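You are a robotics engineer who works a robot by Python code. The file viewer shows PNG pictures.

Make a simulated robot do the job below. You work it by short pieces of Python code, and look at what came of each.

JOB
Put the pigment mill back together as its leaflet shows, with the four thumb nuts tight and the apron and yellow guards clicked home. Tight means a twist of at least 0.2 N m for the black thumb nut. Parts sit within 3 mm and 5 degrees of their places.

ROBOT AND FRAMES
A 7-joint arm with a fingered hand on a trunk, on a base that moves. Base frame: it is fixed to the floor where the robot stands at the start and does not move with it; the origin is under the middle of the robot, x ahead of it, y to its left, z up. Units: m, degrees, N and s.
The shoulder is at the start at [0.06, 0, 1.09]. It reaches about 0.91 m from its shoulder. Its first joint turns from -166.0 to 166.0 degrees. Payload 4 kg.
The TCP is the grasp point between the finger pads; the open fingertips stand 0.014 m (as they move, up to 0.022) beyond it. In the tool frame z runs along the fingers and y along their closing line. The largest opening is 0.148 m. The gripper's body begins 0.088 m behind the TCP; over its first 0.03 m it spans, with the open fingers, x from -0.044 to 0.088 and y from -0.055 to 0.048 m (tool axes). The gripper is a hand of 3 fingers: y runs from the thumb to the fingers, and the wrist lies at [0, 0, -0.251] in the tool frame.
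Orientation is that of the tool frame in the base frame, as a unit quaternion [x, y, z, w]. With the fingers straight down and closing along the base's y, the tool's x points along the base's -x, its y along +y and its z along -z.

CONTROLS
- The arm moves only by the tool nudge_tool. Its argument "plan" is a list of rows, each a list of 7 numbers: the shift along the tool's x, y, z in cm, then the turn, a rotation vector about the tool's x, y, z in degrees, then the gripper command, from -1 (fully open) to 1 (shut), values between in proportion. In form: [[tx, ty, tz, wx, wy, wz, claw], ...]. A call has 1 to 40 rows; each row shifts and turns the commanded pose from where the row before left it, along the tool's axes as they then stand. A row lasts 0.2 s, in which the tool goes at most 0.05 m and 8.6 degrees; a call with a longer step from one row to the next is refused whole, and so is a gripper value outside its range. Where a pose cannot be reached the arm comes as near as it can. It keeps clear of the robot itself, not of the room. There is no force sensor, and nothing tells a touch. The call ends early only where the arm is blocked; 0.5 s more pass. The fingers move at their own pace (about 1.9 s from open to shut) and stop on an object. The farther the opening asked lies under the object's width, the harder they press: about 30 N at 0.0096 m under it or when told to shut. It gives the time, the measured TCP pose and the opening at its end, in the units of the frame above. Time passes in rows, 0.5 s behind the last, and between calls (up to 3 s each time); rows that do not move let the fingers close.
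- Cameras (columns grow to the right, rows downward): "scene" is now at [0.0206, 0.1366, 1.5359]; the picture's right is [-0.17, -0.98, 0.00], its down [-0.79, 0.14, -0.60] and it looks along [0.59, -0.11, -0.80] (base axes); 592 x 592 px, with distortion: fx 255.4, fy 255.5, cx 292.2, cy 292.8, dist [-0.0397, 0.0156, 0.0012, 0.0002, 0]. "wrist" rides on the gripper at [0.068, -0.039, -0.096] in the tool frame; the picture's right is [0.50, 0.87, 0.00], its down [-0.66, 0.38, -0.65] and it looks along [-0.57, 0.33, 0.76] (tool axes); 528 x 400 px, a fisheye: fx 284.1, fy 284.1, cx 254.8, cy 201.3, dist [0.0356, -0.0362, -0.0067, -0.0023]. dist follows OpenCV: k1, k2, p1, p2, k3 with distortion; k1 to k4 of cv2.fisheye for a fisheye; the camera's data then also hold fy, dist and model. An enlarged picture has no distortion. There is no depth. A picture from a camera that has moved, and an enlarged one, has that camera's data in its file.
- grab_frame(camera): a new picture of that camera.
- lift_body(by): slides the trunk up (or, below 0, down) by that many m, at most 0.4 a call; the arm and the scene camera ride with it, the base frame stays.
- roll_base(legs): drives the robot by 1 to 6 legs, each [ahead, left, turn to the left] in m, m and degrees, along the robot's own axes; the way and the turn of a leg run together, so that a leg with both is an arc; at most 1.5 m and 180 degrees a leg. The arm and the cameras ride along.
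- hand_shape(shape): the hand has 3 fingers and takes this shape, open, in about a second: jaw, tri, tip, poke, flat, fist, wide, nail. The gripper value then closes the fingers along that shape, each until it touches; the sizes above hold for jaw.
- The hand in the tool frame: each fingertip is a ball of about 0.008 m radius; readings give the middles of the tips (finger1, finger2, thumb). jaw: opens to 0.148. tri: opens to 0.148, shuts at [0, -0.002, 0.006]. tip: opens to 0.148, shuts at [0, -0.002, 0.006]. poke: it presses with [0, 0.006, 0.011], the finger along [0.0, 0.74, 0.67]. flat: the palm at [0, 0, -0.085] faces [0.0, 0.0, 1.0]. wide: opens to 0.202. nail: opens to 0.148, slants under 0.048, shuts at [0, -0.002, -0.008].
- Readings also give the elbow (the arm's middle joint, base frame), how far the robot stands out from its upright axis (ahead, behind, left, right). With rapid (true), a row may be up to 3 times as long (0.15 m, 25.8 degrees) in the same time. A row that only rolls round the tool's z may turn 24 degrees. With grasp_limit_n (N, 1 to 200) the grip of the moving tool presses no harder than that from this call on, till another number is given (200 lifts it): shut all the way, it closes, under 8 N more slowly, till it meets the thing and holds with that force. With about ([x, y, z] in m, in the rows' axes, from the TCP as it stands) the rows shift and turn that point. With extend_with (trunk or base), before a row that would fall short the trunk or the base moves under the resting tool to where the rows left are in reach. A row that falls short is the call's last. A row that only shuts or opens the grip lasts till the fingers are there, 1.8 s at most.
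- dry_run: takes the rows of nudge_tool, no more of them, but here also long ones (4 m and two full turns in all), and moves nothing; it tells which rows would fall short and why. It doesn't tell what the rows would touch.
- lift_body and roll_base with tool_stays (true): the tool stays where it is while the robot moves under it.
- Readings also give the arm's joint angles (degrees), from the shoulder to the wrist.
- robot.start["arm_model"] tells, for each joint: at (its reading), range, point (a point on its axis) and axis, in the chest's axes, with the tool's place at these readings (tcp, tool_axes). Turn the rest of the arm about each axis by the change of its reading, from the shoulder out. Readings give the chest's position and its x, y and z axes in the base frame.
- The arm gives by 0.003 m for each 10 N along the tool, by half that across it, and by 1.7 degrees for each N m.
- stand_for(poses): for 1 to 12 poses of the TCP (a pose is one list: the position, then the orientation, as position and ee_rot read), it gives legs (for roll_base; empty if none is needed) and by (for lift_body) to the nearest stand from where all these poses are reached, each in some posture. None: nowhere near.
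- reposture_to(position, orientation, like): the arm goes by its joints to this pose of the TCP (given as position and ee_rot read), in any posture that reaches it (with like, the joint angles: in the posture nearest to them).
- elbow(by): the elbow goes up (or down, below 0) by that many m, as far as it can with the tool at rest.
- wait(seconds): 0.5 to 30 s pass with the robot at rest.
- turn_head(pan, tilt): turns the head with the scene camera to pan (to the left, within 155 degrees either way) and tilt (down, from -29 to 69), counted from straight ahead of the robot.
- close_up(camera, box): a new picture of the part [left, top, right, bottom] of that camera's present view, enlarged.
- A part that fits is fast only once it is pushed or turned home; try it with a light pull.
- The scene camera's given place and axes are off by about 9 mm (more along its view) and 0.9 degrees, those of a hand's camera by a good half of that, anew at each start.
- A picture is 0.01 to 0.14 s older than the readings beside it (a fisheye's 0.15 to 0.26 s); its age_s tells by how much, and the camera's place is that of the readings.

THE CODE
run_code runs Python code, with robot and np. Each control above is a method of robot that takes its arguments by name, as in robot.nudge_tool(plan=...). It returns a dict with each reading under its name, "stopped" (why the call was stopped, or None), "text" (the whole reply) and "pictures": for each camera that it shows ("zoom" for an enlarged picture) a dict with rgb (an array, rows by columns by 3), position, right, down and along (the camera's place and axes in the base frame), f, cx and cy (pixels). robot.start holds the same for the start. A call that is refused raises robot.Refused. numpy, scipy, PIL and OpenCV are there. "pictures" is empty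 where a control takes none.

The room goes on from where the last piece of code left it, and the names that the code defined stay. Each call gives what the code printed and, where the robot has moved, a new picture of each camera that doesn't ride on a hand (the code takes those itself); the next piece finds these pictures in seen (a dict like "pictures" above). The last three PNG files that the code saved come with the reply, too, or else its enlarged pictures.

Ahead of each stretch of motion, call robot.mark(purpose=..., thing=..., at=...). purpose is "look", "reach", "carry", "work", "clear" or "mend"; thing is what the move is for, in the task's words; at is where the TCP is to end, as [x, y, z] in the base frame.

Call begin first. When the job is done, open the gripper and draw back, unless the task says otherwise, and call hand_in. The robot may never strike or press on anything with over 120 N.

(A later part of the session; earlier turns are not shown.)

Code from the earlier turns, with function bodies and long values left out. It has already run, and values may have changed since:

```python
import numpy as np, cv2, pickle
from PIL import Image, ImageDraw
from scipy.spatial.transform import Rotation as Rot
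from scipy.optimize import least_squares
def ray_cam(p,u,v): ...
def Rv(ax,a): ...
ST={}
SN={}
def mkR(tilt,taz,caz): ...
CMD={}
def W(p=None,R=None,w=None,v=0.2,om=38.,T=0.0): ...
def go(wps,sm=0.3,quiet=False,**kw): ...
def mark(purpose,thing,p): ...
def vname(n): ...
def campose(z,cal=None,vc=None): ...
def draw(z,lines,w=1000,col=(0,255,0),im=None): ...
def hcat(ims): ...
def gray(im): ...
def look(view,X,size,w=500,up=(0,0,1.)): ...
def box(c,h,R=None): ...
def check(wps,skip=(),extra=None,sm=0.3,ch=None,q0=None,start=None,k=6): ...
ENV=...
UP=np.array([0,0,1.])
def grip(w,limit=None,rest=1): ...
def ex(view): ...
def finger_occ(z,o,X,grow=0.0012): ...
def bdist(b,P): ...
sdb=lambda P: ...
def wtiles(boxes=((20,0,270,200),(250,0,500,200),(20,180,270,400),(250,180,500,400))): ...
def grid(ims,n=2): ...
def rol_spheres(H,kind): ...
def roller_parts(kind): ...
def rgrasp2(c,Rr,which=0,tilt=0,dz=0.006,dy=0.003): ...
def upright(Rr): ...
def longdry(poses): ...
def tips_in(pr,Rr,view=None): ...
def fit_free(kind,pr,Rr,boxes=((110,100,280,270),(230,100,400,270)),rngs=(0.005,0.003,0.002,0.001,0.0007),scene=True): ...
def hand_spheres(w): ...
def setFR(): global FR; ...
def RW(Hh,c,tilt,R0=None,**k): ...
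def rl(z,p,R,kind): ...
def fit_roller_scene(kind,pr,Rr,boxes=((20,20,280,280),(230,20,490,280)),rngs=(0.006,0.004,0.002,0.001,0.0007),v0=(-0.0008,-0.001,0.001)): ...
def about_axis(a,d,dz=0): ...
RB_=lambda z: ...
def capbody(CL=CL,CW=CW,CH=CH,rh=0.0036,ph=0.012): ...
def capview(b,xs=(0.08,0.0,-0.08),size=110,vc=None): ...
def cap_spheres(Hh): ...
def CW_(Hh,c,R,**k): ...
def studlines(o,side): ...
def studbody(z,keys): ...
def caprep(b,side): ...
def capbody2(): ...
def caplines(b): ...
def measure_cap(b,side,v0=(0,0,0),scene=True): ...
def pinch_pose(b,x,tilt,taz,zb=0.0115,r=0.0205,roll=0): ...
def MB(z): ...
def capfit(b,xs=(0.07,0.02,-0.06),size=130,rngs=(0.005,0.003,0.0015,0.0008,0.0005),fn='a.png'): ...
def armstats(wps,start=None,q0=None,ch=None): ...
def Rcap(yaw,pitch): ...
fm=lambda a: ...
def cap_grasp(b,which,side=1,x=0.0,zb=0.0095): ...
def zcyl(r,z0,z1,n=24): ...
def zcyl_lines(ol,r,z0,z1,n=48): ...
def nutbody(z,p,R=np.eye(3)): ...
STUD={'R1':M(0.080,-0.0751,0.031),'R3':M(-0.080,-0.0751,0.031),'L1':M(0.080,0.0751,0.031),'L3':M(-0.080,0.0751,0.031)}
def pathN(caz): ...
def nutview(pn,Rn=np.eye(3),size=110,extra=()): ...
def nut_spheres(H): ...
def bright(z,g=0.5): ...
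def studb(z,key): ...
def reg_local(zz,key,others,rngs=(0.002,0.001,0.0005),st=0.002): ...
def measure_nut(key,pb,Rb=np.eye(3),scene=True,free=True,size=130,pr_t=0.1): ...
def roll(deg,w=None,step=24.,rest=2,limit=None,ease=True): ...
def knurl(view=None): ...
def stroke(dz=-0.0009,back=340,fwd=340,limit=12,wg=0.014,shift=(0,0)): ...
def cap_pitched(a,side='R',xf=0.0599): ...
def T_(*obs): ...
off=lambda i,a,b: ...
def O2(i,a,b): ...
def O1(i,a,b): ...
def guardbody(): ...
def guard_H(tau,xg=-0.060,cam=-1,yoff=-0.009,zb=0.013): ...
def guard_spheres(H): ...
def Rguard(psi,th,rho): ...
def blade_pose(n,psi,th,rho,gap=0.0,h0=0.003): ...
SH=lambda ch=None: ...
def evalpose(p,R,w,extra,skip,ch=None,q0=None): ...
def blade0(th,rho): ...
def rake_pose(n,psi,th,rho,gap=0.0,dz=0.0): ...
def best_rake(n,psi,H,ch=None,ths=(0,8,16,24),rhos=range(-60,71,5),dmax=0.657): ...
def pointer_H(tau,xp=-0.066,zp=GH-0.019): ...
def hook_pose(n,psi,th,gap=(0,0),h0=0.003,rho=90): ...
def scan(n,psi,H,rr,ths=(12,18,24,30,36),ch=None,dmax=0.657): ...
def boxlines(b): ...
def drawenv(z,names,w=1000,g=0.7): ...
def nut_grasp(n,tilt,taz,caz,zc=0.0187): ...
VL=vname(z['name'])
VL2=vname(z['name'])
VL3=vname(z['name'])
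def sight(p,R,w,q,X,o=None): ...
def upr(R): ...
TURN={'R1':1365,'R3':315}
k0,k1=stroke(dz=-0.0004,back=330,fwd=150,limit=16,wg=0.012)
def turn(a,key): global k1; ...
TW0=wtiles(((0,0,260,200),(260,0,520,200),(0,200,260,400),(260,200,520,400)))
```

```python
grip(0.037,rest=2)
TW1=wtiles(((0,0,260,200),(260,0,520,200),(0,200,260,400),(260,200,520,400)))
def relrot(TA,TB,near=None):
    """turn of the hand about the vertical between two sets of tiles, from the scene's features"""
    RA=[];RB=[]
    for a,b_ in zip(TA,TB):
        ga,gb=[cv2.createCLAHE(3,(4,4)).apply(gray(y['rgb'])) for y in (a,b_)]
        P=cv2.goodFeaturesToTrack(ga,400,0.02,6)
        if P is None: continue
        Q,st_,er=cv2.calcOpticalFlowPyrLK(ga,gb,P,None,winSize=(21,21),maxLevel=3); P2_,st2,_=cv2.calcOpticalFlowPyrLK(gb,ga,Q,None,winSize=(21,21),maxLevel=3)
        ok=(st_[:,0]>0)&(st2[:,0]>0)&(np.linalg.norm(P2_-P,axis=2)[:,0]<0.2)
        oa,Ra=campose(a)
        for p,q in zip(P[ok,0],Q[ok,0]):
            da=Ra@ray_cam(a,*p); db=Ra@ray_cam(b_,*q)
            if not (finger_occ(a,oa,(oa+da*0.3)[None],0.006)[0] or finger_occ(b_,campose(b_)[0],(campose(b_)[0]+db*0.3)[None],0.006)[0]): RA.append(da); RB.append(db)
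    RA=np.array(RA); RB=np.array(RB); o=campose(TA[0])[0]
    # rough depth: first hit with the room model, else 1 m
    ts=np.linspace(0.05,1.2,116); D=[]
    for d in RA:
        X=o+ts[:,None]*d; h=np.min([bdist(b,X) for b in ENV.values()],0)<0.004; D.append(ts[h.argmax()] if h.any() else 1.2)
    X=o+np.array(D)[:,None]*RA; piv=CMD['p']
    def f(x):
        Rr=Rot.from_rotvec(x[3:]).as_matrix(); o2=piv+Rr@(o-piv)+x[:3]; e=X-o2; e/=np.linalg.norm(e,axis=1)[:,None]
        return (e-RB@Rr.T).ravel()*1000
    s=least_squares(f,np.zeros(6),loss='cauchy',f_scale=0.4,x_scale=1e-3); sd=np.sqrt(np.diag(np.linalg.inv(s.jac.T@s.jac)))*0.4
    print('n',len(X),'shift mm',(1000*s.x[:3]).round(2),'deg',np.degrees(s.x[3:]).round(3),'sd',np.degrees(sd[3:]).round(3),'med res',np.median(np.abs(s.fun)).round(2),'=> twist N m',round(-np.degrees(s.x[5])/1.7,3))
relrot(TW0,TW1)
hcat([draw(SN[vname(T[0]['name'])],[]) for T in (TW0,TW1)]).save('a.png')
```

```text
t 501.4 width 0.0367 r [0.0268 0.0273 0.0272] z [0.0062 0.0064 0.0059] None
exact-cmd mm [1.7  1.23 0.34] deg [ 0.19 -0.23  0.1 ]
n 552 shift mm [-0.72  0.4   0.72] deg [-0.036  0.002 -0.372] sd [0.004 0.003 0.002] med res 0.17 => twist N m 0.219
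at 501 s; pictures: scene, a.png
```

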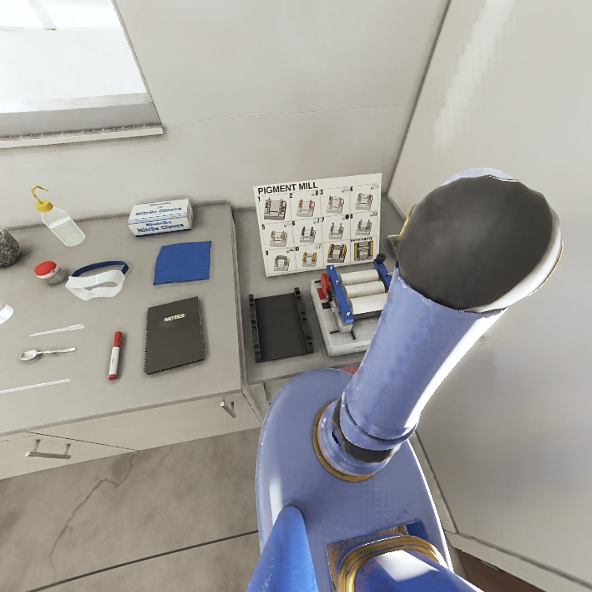

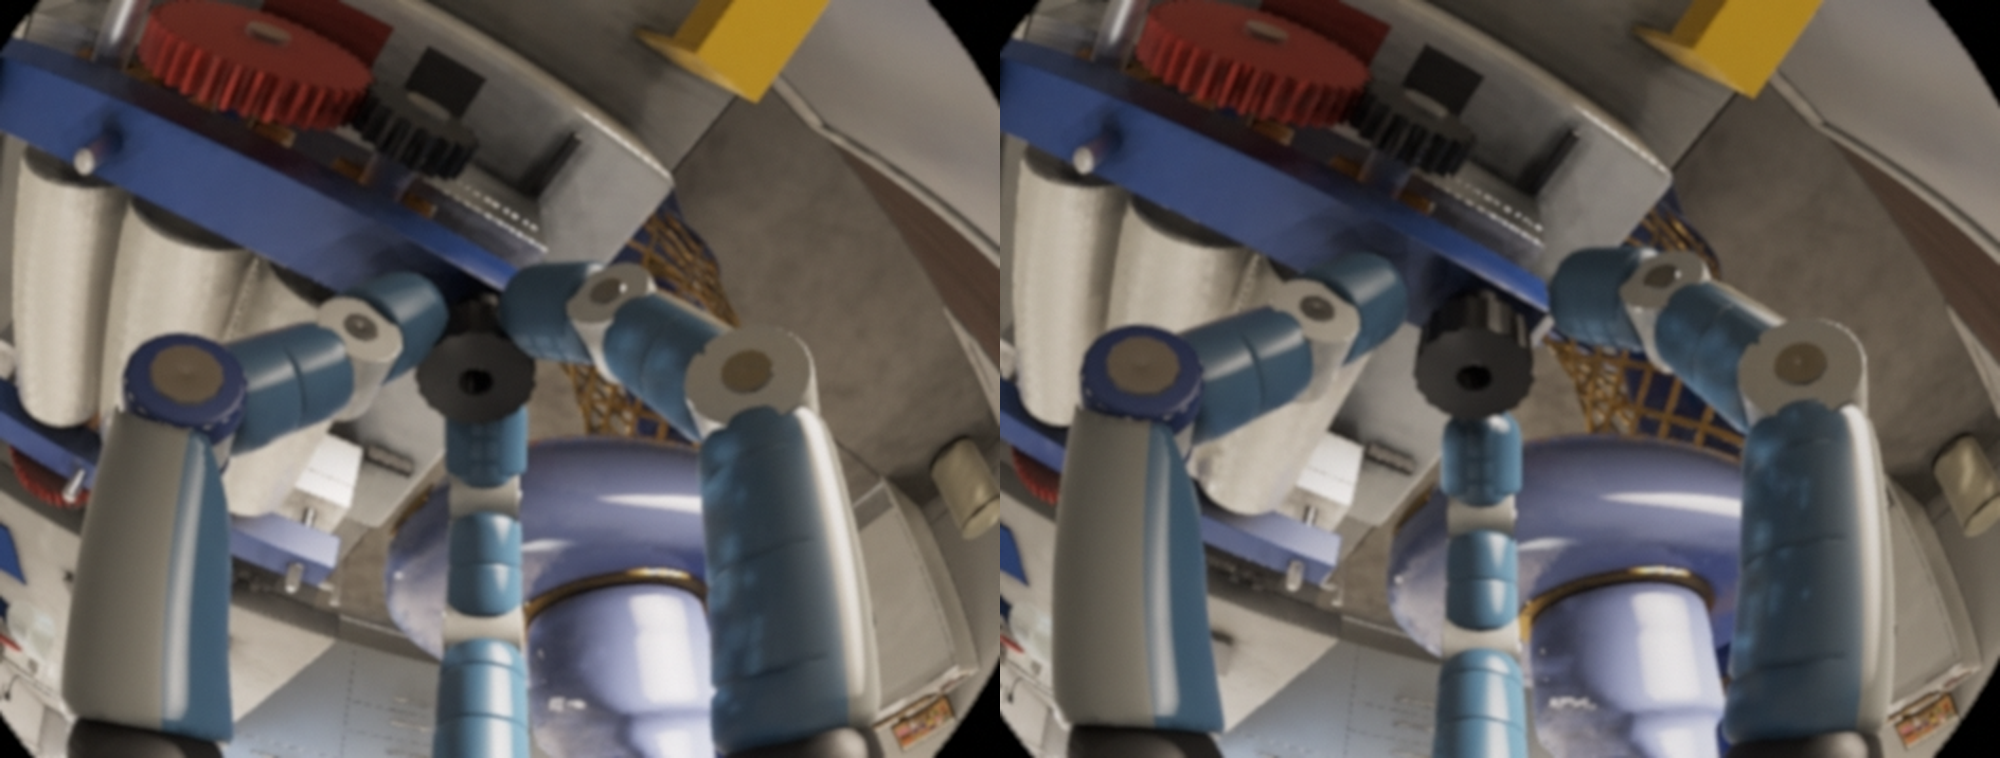

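```python
roll(-90,rest=0)
go([W(CMD['p']+np.array([0,0,-0.0003]),None,w=0.032,T=0.2)],sm=0.0,quiet=True)
grip(0.008,26,rest=3); k1=knurl(); ex(vname(k1['name']))
k0=k1; roll(50,step=10,ease=False); k1=knurl(); ex(vname(k1['name'])); print(ST['fingertips'])
hcat([draw(bright(k),[],800) for k in (k0,k1)]).save('b.png')
QT=((0,0,260,200),(260,0,520,200),(0,200,260,400),(260,200,520,400)); TW0=wtiles(QT)
```

```text
err mm [0.2136 0.6043 0.6934] deg [ 0.0973 -0.237   0.0911]
err mm [0.0376 0.7422 0.9934] deg [ 0.1058 -0.1228 -0.25  ]
t 504.9 width 0.0244 r [0.0176 0.0157 0.0173] z [0.0043 0.0044 0.0038] None
exact-cmd mm [ 0.61  0.33 -2.02] deg [ 0.06 -0.24 -0.32]
err mm [-1.2529  1.9232 -1.7066] deg [0.368  0.188  0.6962]
exact-cmd mm [-1.78  2.59 -1.26] deg [0.34 0.01 0.72]
[[0.0178, 0.004, 0.0046], [-0.0083, 0.0137, 0.0031], [0.0001, -0.0178, 0.0036]]
exact-cmd mm [-1.78  2.59 -1.26] deg [0.34 0.01 0.72]
at 507 s; pictures: scene, b.png
```

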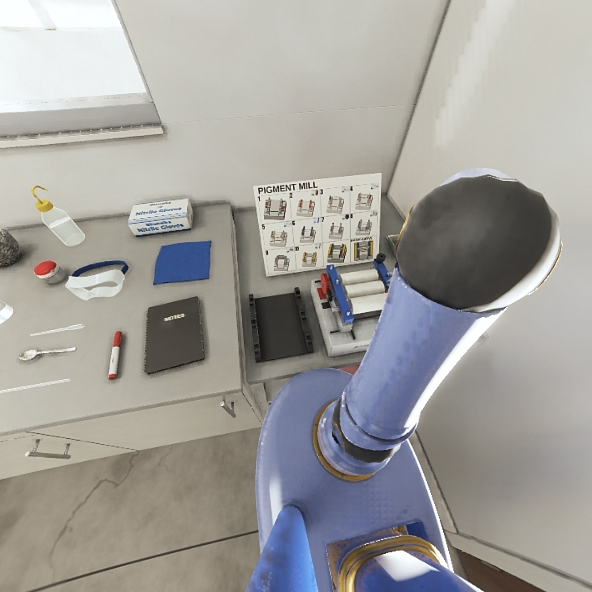

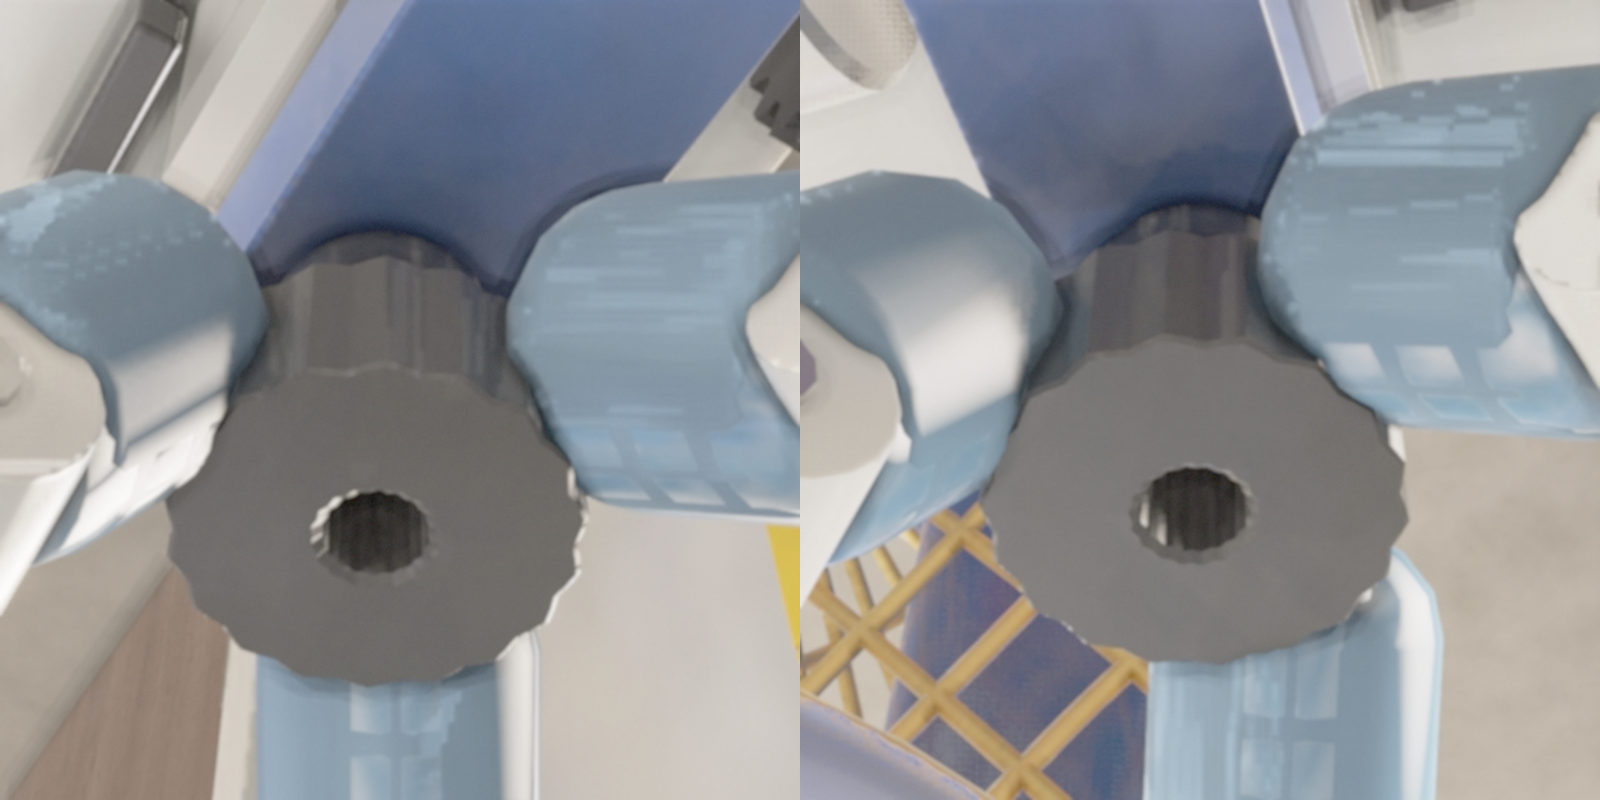

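```python
mark('clear','black thumb nut',CMD['p']+0.03*UP)
grip(0.039,rest=2)
TW1=wtiles(QT); relrot(TW0,TW1)
ENV['nutR3']=dict(box(STUD['R3']+0.013*UP,[0.013,0.0125,0.013],Rv([1,0,0],90)),cyl=True)
def caz_of(R): c=R@np.array([0.866,-0.5,0]); return np.degrees(np.arctan2(c[1],c[0]))
c0=caz_of(CMD['R']); print('caz',c0,ST['joint angles'])
p0=CMD['p']; pR=STUD['R1']+np.array([-0.0001,-0.0007,0.0222])
wps=[W(p0+0.028*UP,None,v=0.1),W((p0+pR)/2+0.04*UP,mkR(0,0,c0+115),v=0.15,om=80),W(pR+0.028*UP,mkR(0,0,c0+225),v=0.15,om=80),W(pR,mkR(0,0,c0+230),v=0.07),W(T=0.3)]
check(wps,skip=('stud',)); print(fm(armstats(wps)))
```

```text
t 508.3 width 0.0394 r [0.0262 0.0274 0.0266] z [0.0055 0.0059 0.0062] None
exact-cmd mm [ 1.21 -0.09  0.2 ] deg [ 0.17 -0.05 -0.11]
n 351 shift mm [ 1.86 -1.51  1.62] deg [-0.174 -0.146 -0.87 ] sd [0.006 0.01  0.003] med res 0.24 => twist N m 0.512
caz -16.99927221917269 [-10.0, 6.0, -52.0, 122.5, 5.9, 54.0, 92.0]
21 rows; ik err 0.0 mm q end [  15.   25.  -15.   94.    7.   62. -126.] | nutR3 5(th@0), nutR1 6(f2@20), capR 8(f1@20), rol_front0 12(th@0), rol_rear0 12(f1@20), pinR 20(f1@20)
{'n': 21.0, 'err': 0.0, 'elv': -0.105, 'elz': 1.379, 'q2': 3.299, 'q4': 122.507, 'rate': 15.908, 'travel': 369.186, 'qend': array([  15.,   25.,  -15.,   94.,    7.,   62., -126.]), 'el': array([ 0.51, -0.1 ,  1.38])}
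at 508 s; pictures: scene, 1395_zoom.png, 1396_zoom.png, 1397_zoom.png
```

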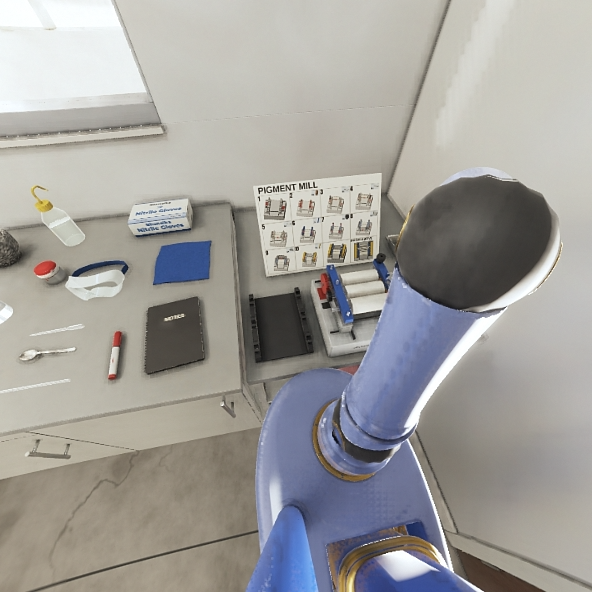

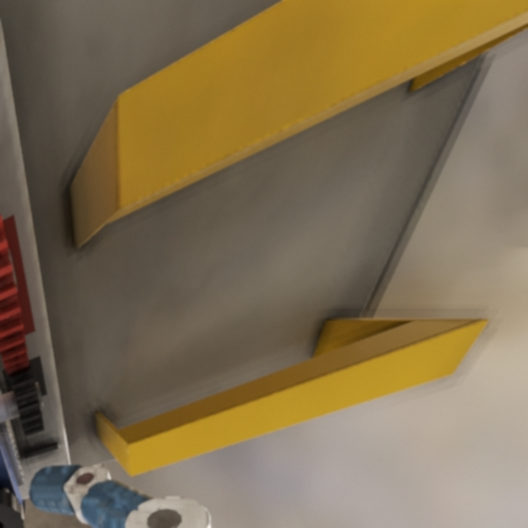

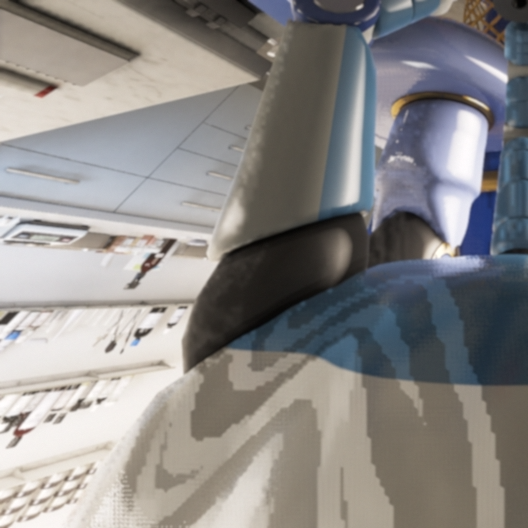

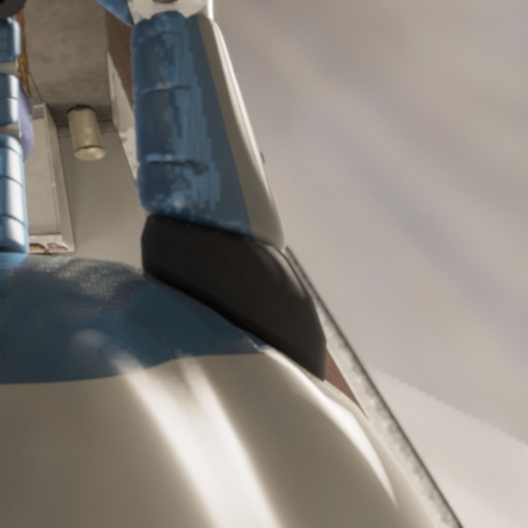

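```python
mark('reach','black thumb nut',pR)
go(wps[:-1]+[W(None,None,w=0.032,T=0.25)],rapid=True,quiet=True)
mark('work','black thumb nut',pR)
grip(0.008,24,rest=2); k1=knurl(); ex(vname(k1['name']))
turn(110,'R1')
```

```text
err mm [ 1.2296  0.2774 -0.2066] deg [ 0.0973 -0.2371 -0.2507]
t 514.7 width 0.0247 r [0.0184 0.0153 0.0168] z [0.0057 0.0042 0.0042] None
exact-cmd mm [ 1.34  1.11 -1.16] deg [ 0.12 -0.22 -0.31]
err mm [-0.0311 -1.405  -1.0066] deg [0.     0.     0.0698]
exact-cmd mm [ 0.61 -0.99 -1.81] deg [0.06 0.1  0.02]
[0.1, 28.6, -36.3, 93.9, 18.4, 63.7, -24.2] [[0.017, 0.0069, 0.0051], [-0.0117, 0.0101, 0.004], [-0.0003, -0.0168, 0.0042]] {'R1': 1475, 'R3': 1611}
at 517 s; pictures: scene, b.png
```

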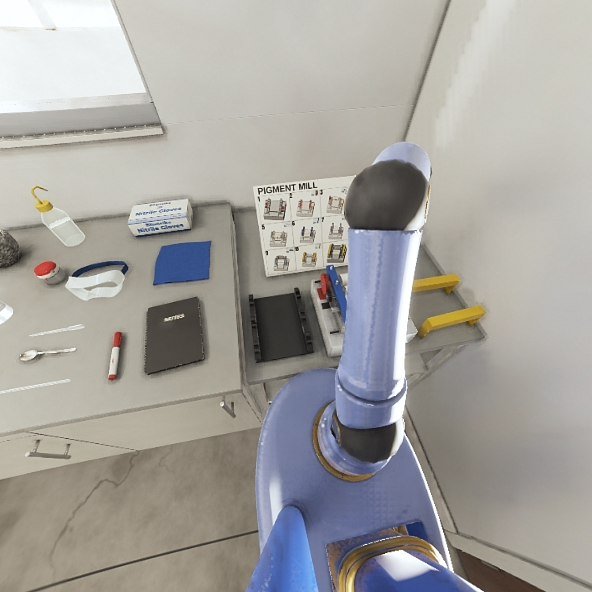

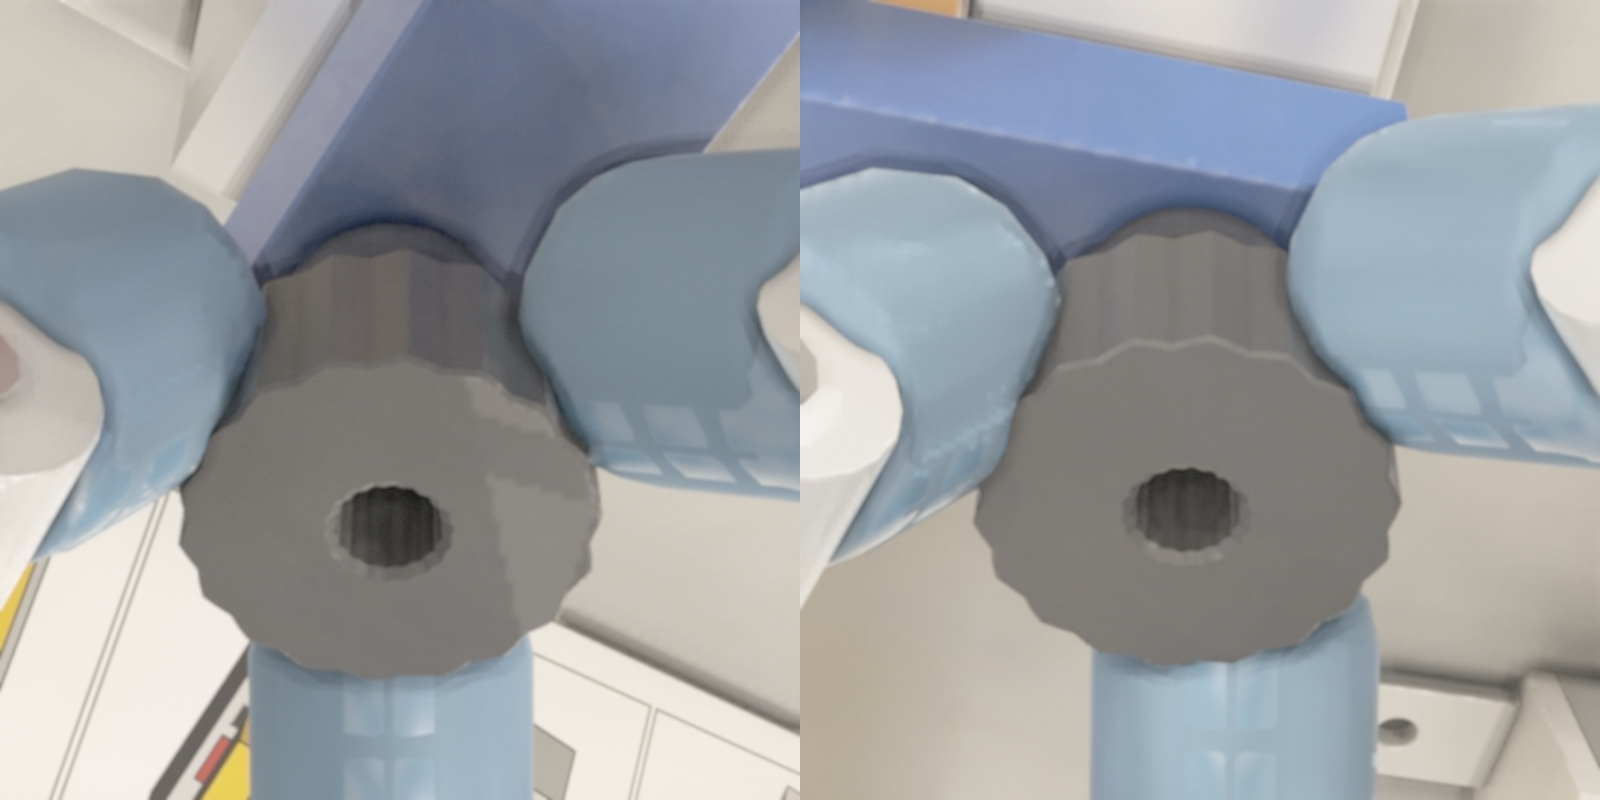

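```python
k0=k1; roll(50,step=10,ease=False); k1=knurl(); ex(vname(k1['name'])); print(ST['fingertips'])
hcat([draw(bright(k),[],800) for k in (k0,k1)]).save('b.png')
TW0=wtiles(QT)
```

```text
err mm [-0.8681  0.5001 -0.6066] deg [0.0796 0.3536 0.303 ]
exact-cmd mm [-0.28  0.31 -0.98] deg [0.06 0.23 0.29]
[[0.0176, 0.0056, 0.0053], [-0.0159, 0.0029, 0.0036], [-0.0003, -0.0168, 0.0042]]
exact-cmd mm [-0.28  0.31 -0.98] deg [0.06 0.23 0.29]
at 519 s; pictures: scene, b.png
```

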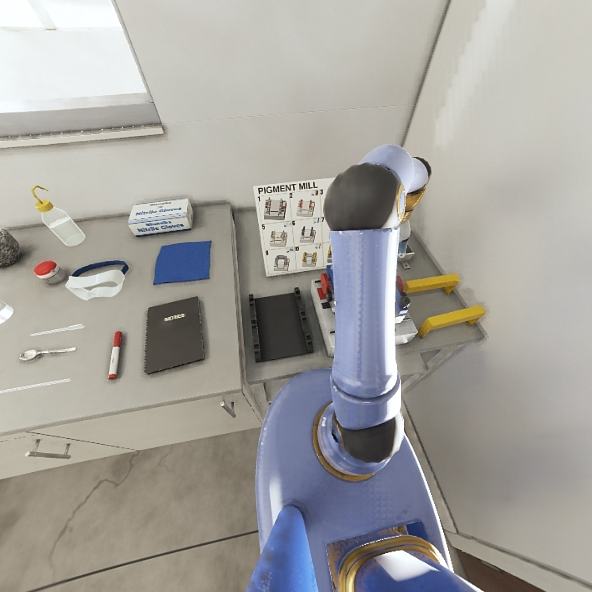

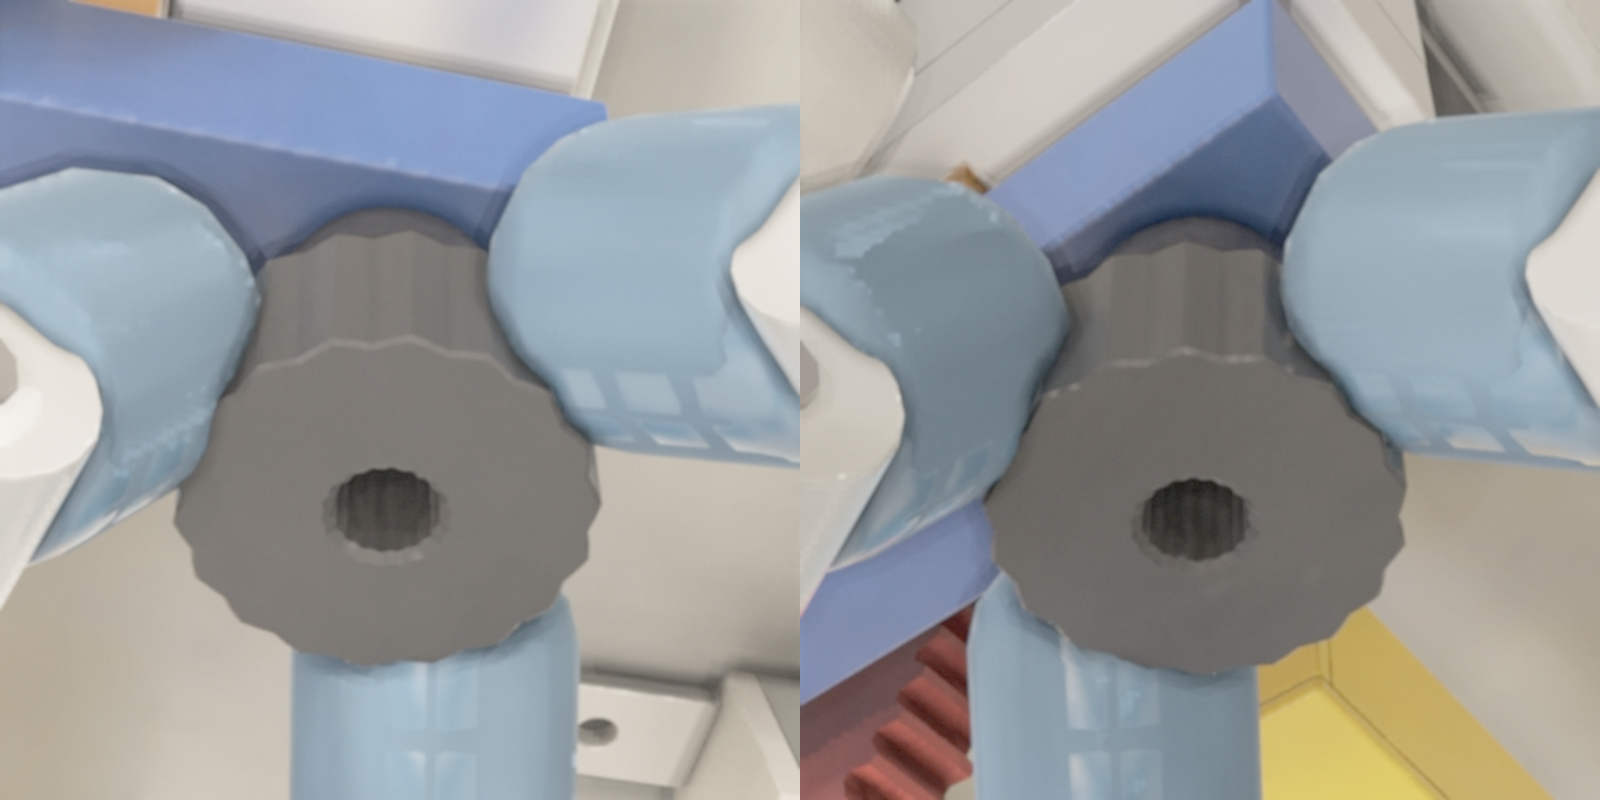

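```python
grip(0.039,rest=2)
TW1=wtiles(QT); relrot(TW0,TW1)
draw(bright(SN[vname(TW1[0]['name'])],0.7),[]).save('a.png')
```

```text
t 520.3 width 0.0393 r [0.0282 0.0279 0.0274] z [0.0063 0.0059 0.0063] None
exact-cmd mm [0.53 0.56 0.41] deg [-0.08  0.15 -0.07]
n 534 shift mm [ 2.12 -0.41  1.67] deg [-0.022 -0.153 -0.436] sd [0.007 0.005 0.002] med res 0.17 => twist N m 0.257
at 520 s; pictures: scene, a.png
```

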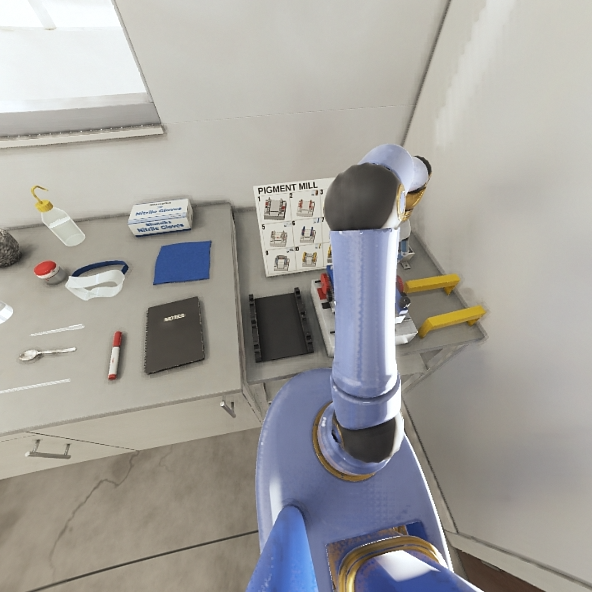

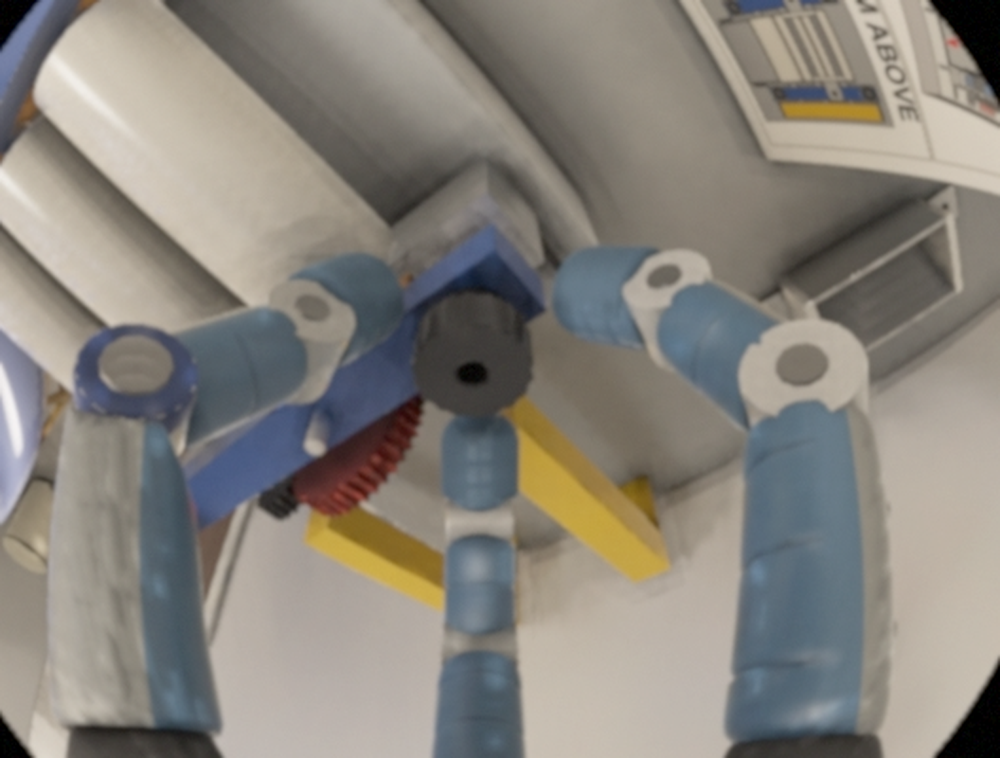

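```python
go([W(CMD['p']+np.array([-0.0002,0.0002,0.0]),None,w=0.032,T=0.2)],sm=0.0,quiet=True)
grip(0.008,26,rest=3); k0=knurl(); ex(vname(k0['name']))
roll(36,step=9,ease=False); k1=knurl(); ex(vname(k1['name'])); print(ST['fingertips'])
hcat([draw(bright(k),[],800) for k in (k0,k1)]).save('b.png')
TW0=wtiles(QT)
```

```text
err mm [0.8018 0.001  0.1934] deg [-0.0115  0.114  -0.0593]
t 522.9 width 0.026 r [0.0164 0.0174 0.0179] z [0.0036 0.0044 0.0043] None
exact-cmd mm [ 0.71  1.3  -0.32] deg [ 0.05  0.18 -0.08]
err mm [ 0.1392  1.2584 -1.6066] deg [ 0.112  -0.0243  0.3534]
exact-cmd mm [ 1.27  1.44 -0.38] deg [ 0.16 -0.16  0.25]
[[0.0167, 0.0018, 0.0032], [-0.0114, 0.0142, 0.0034], [0.0003, -0.0161, 0.004]]
exact-cmd mm [ 1.27  1.44 -0.38] deg [ 0.16 -0.16  0.25]
at 525 s; pictures: scene, b.png
```

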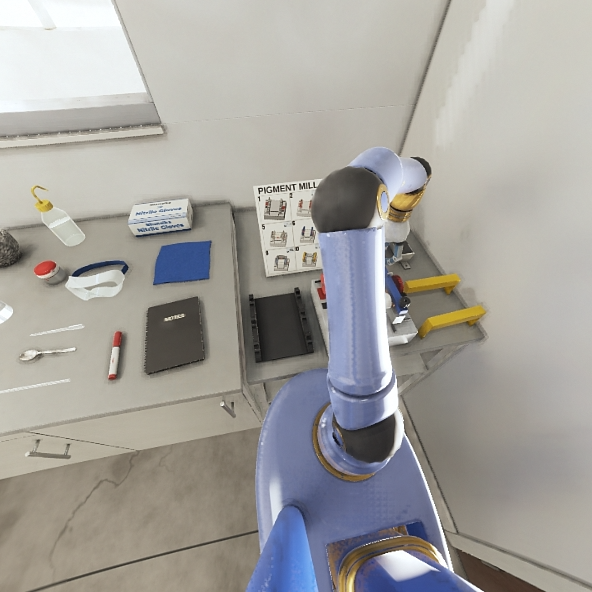

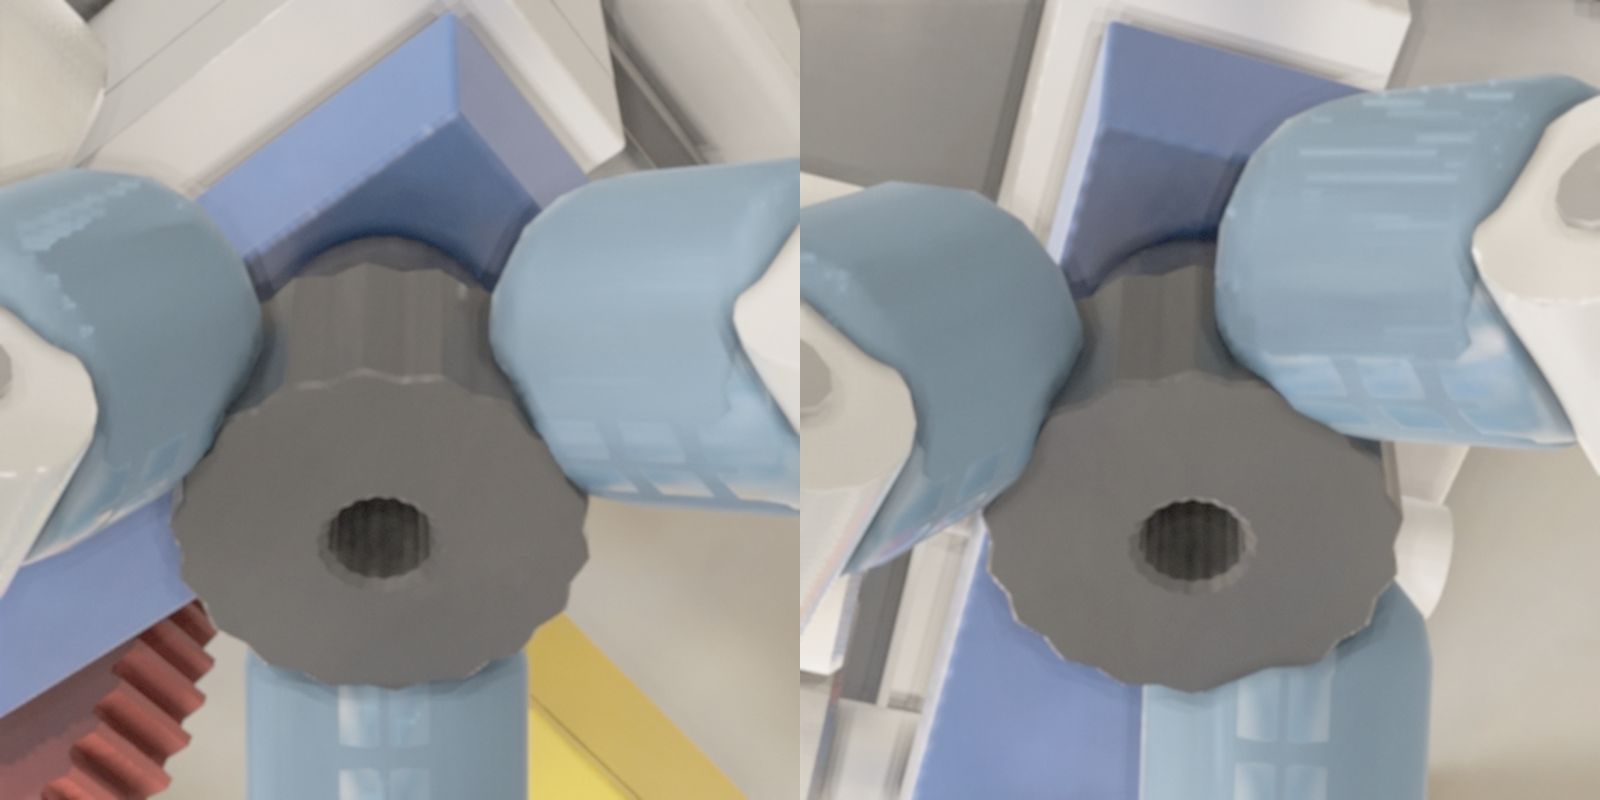

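```python
k0=k1; roll(18,step=6,ease=False); k1=knurl(); ex(vname(k1['name'])); print(ST['fingertips'])
hcat([draw(bright(k),[],800) for k in (k0,k1)]).save('b.png')
TW0=wtiles(QT)
```

```text
err mm [-1.6017 -3.2858 -0.6066] deg [-0.1898 -0.172   0.0473]
exact-cmd mm [-0.67 -4.4   0.09] deg [-0.17 -0.22  0.03]
[[-0.0038, 0.0142, -0.0046], [-0.013, 0.0088, 0.0038], [-0.0003, -0.021, 0.0056]]
exact-cmd mm [-0.67 -4.4   0.09] deg [-0.17 -0.22  0.03]
at 526 s; pictures: scene, b.png
```

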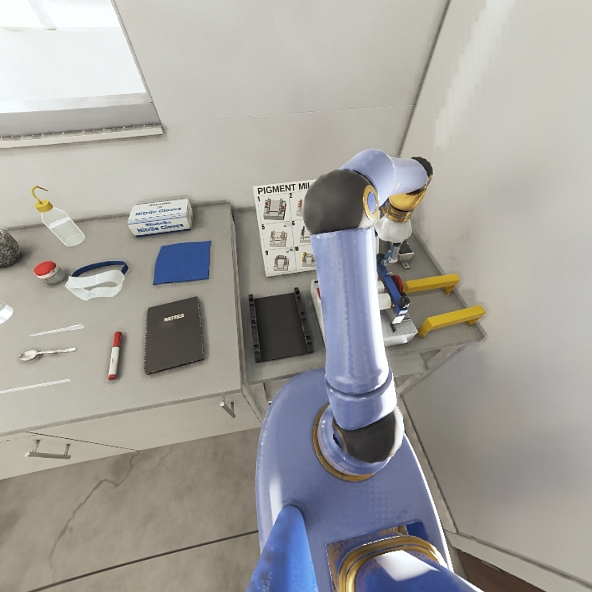

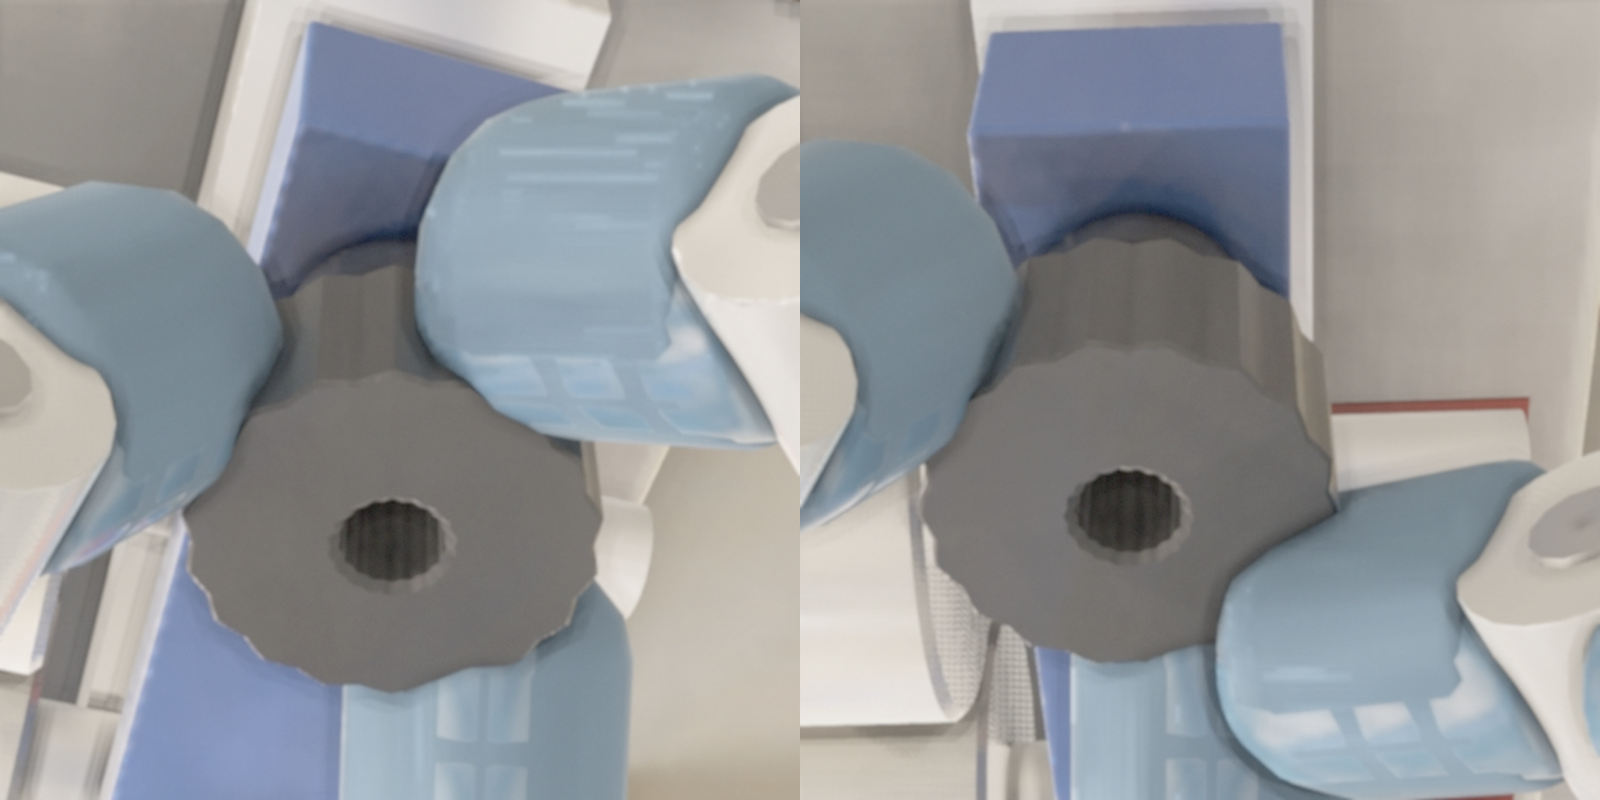

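```python
grip(0.039,rest=1)
go([W(CMD['p']+np.array([0,0,-0.0017]),None,w=0.032,T=0.25)],sm=0.0,quiet=True)
grip(0.010,21,rest=3); k0=knurl(); ex(vname(k0['name'])); KS=[k0]
for a in (16,12,10):
    roll(a,step=8,ease=False,rest=1); k1=knurl(); ex(vname(k1['name'])); print(ST['fingertips']); KS.append(k1)
grid([draw(bright(k),[],700) for k in KS],2).save('b.png')
TW0=wtiles(QT)
```

```text
t 527.7 width 0.0397 r [0.0276 0.0263 0.0269] z [0.0056 0.0052 0.0054] None
err mm [ 0.2537  0.3166 -0.6066] deg [-0.1068  0.0415 -0.198 ]
t 530.6 width 0.0176 r [0.0165 0.0182 0.0167] z [0.0064 0.0059 0.0057] None
exact-cmd mm [ 1.31  0.68 -0.71] deg [-0.25 -0.07 -0.23]
err mm [ 0.5545  2.2964 -0.0066] deg [-0.156  -0.044   0.2238]
exact-cmd mm [0.77 0.74 0.14] deg [0.   0.03 0.04]
[[0.0155, 0.0048, 0.0057], [-0.0135, 0.0111, 0.0061], [0.0, -0.0155, 0.006]]
err mm [ 1.2404  2.1569 -0.2066] deg [ 0.0936 -0.0661  0.4702]
exact-cmd mm [ 2.43  1.29 -1.02] deg [0.08 0.02 0.37]
[[0.0163, 0.0044, 0.0063], [-0.0133, 0.0129, 0.0059], [0.0006, -0.0151, 0.0054]]
err mm [ 1.2985  1.9409 -0.3066] deg [ 0.0134 -0.1614  0.9365]
exact-cmd mm [2.16 0.86 0.19] deg [ 0.05 -0.05  0.8 ]
[[0.0172, 0.0025, 0.0041], [-0.0119, 0.0146, 0.0051], [0.0006, -0.0165, 0.0057]]
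exact-cmd mm [2.16 0.86 0.19] deg [ 0.05 -0.05  0.8 ]
at 534 s; pictures: scene, b.png
```

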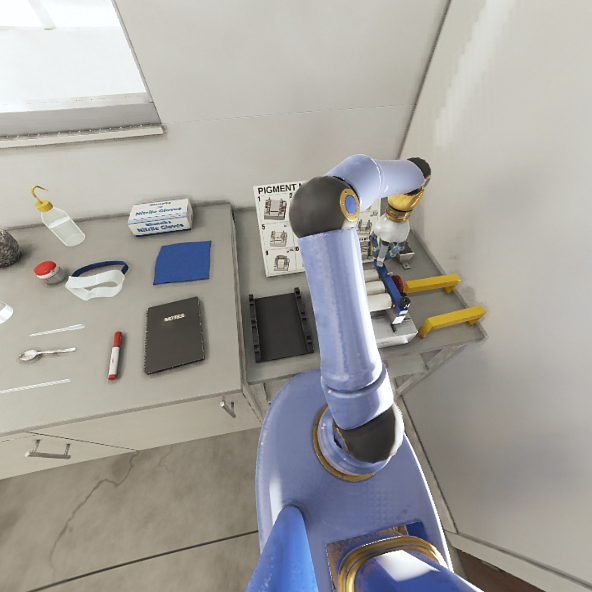

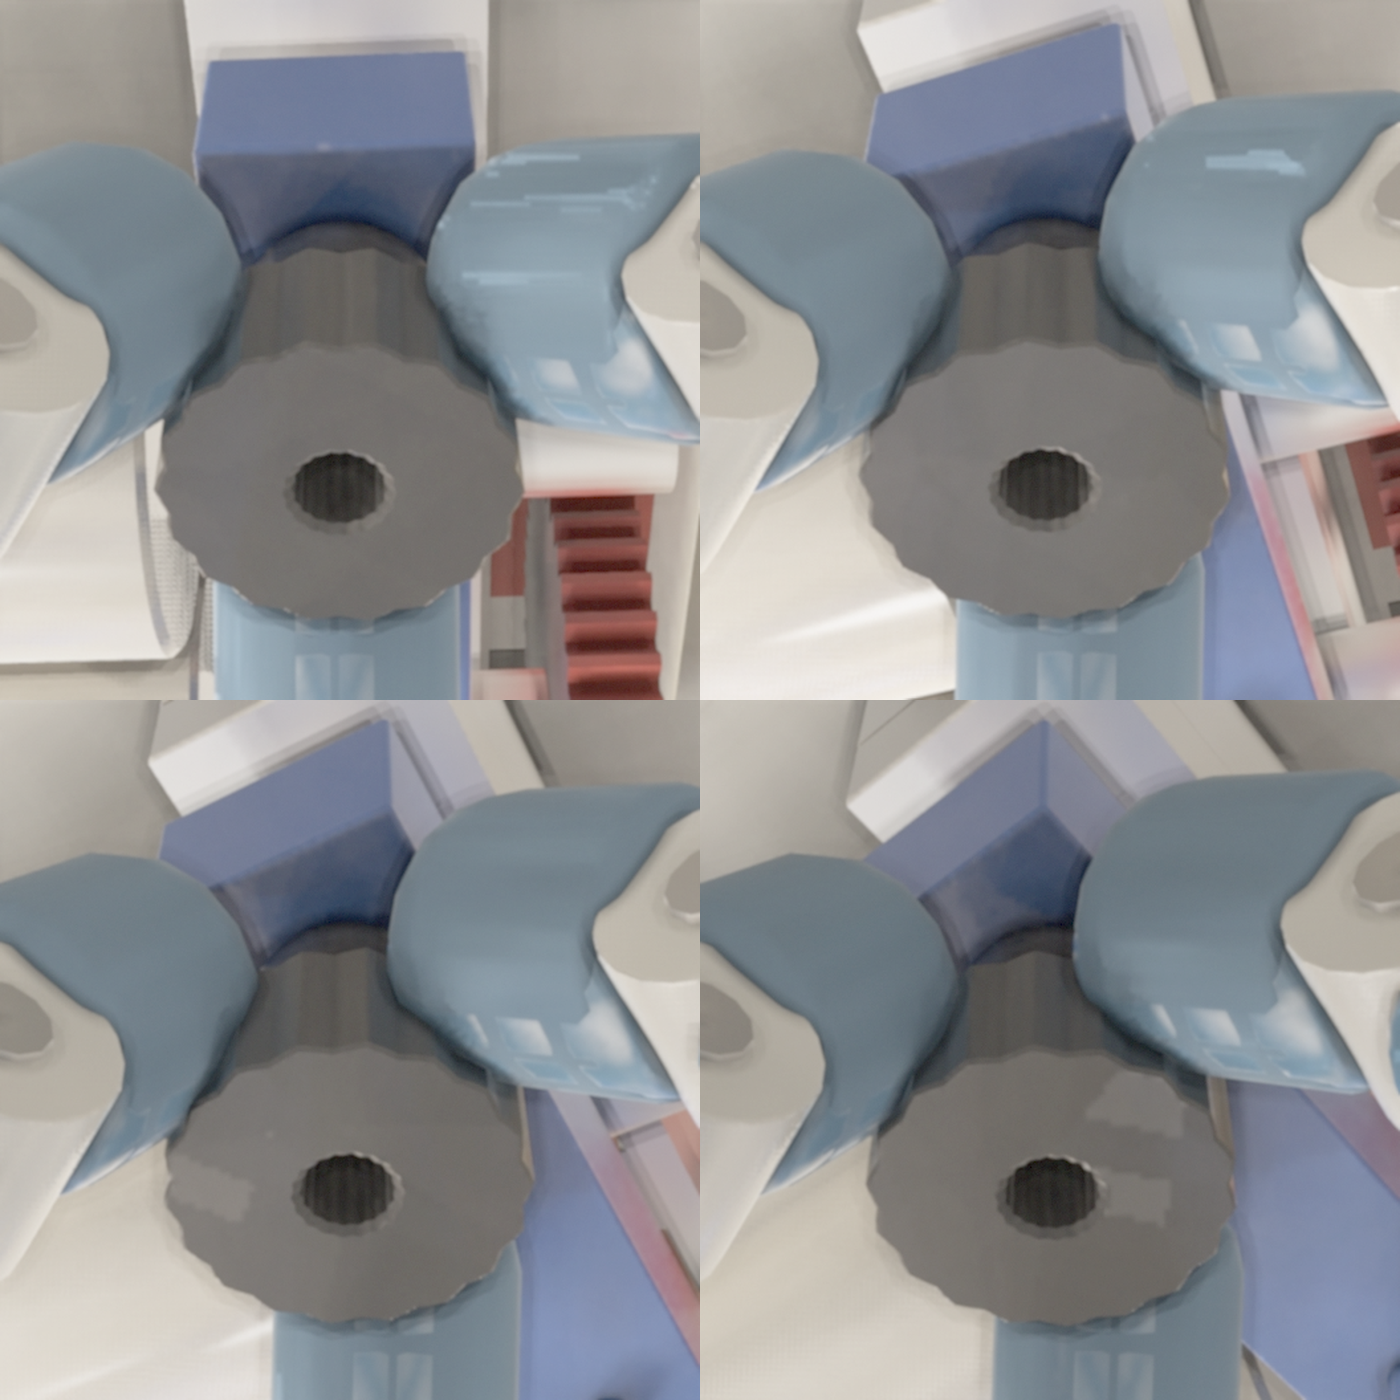

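```python
mark('clear','black thumb nut',CMD['p']+0.03*UP)
grip(0.039,rest=2)
TW1=wtiles(QT); relrot(TW0,TW1)
pa=np.array([1.197,-0.01,0.875])
LA=[look(v,pa,0.17,660) for v in (VL,VL2,VL3,'w41','w3','w49')]
grid([Image.fromarray((255*(np.array(l['im'])/255.)**0.75).astype(np.uint8)) for l in LA],3).save('a.png')
```

```text
t 535.1 width 0.0401 r [0.0285 0.0268 0.0277] z [0.0055 0.0065 0.0065] None
exact-cmd mm [ 1.36  1.54 -1.86] deg [ 0.02 -0.06 -0.07]
n 608 shift mm [-1.12  0.    0.79] deg [-0.016  0.029 -0.854] sd [0.003 0.006 0.003] med res 0.1 => twist N m 0.502
at 535 s; pictures: scene, a.png
```

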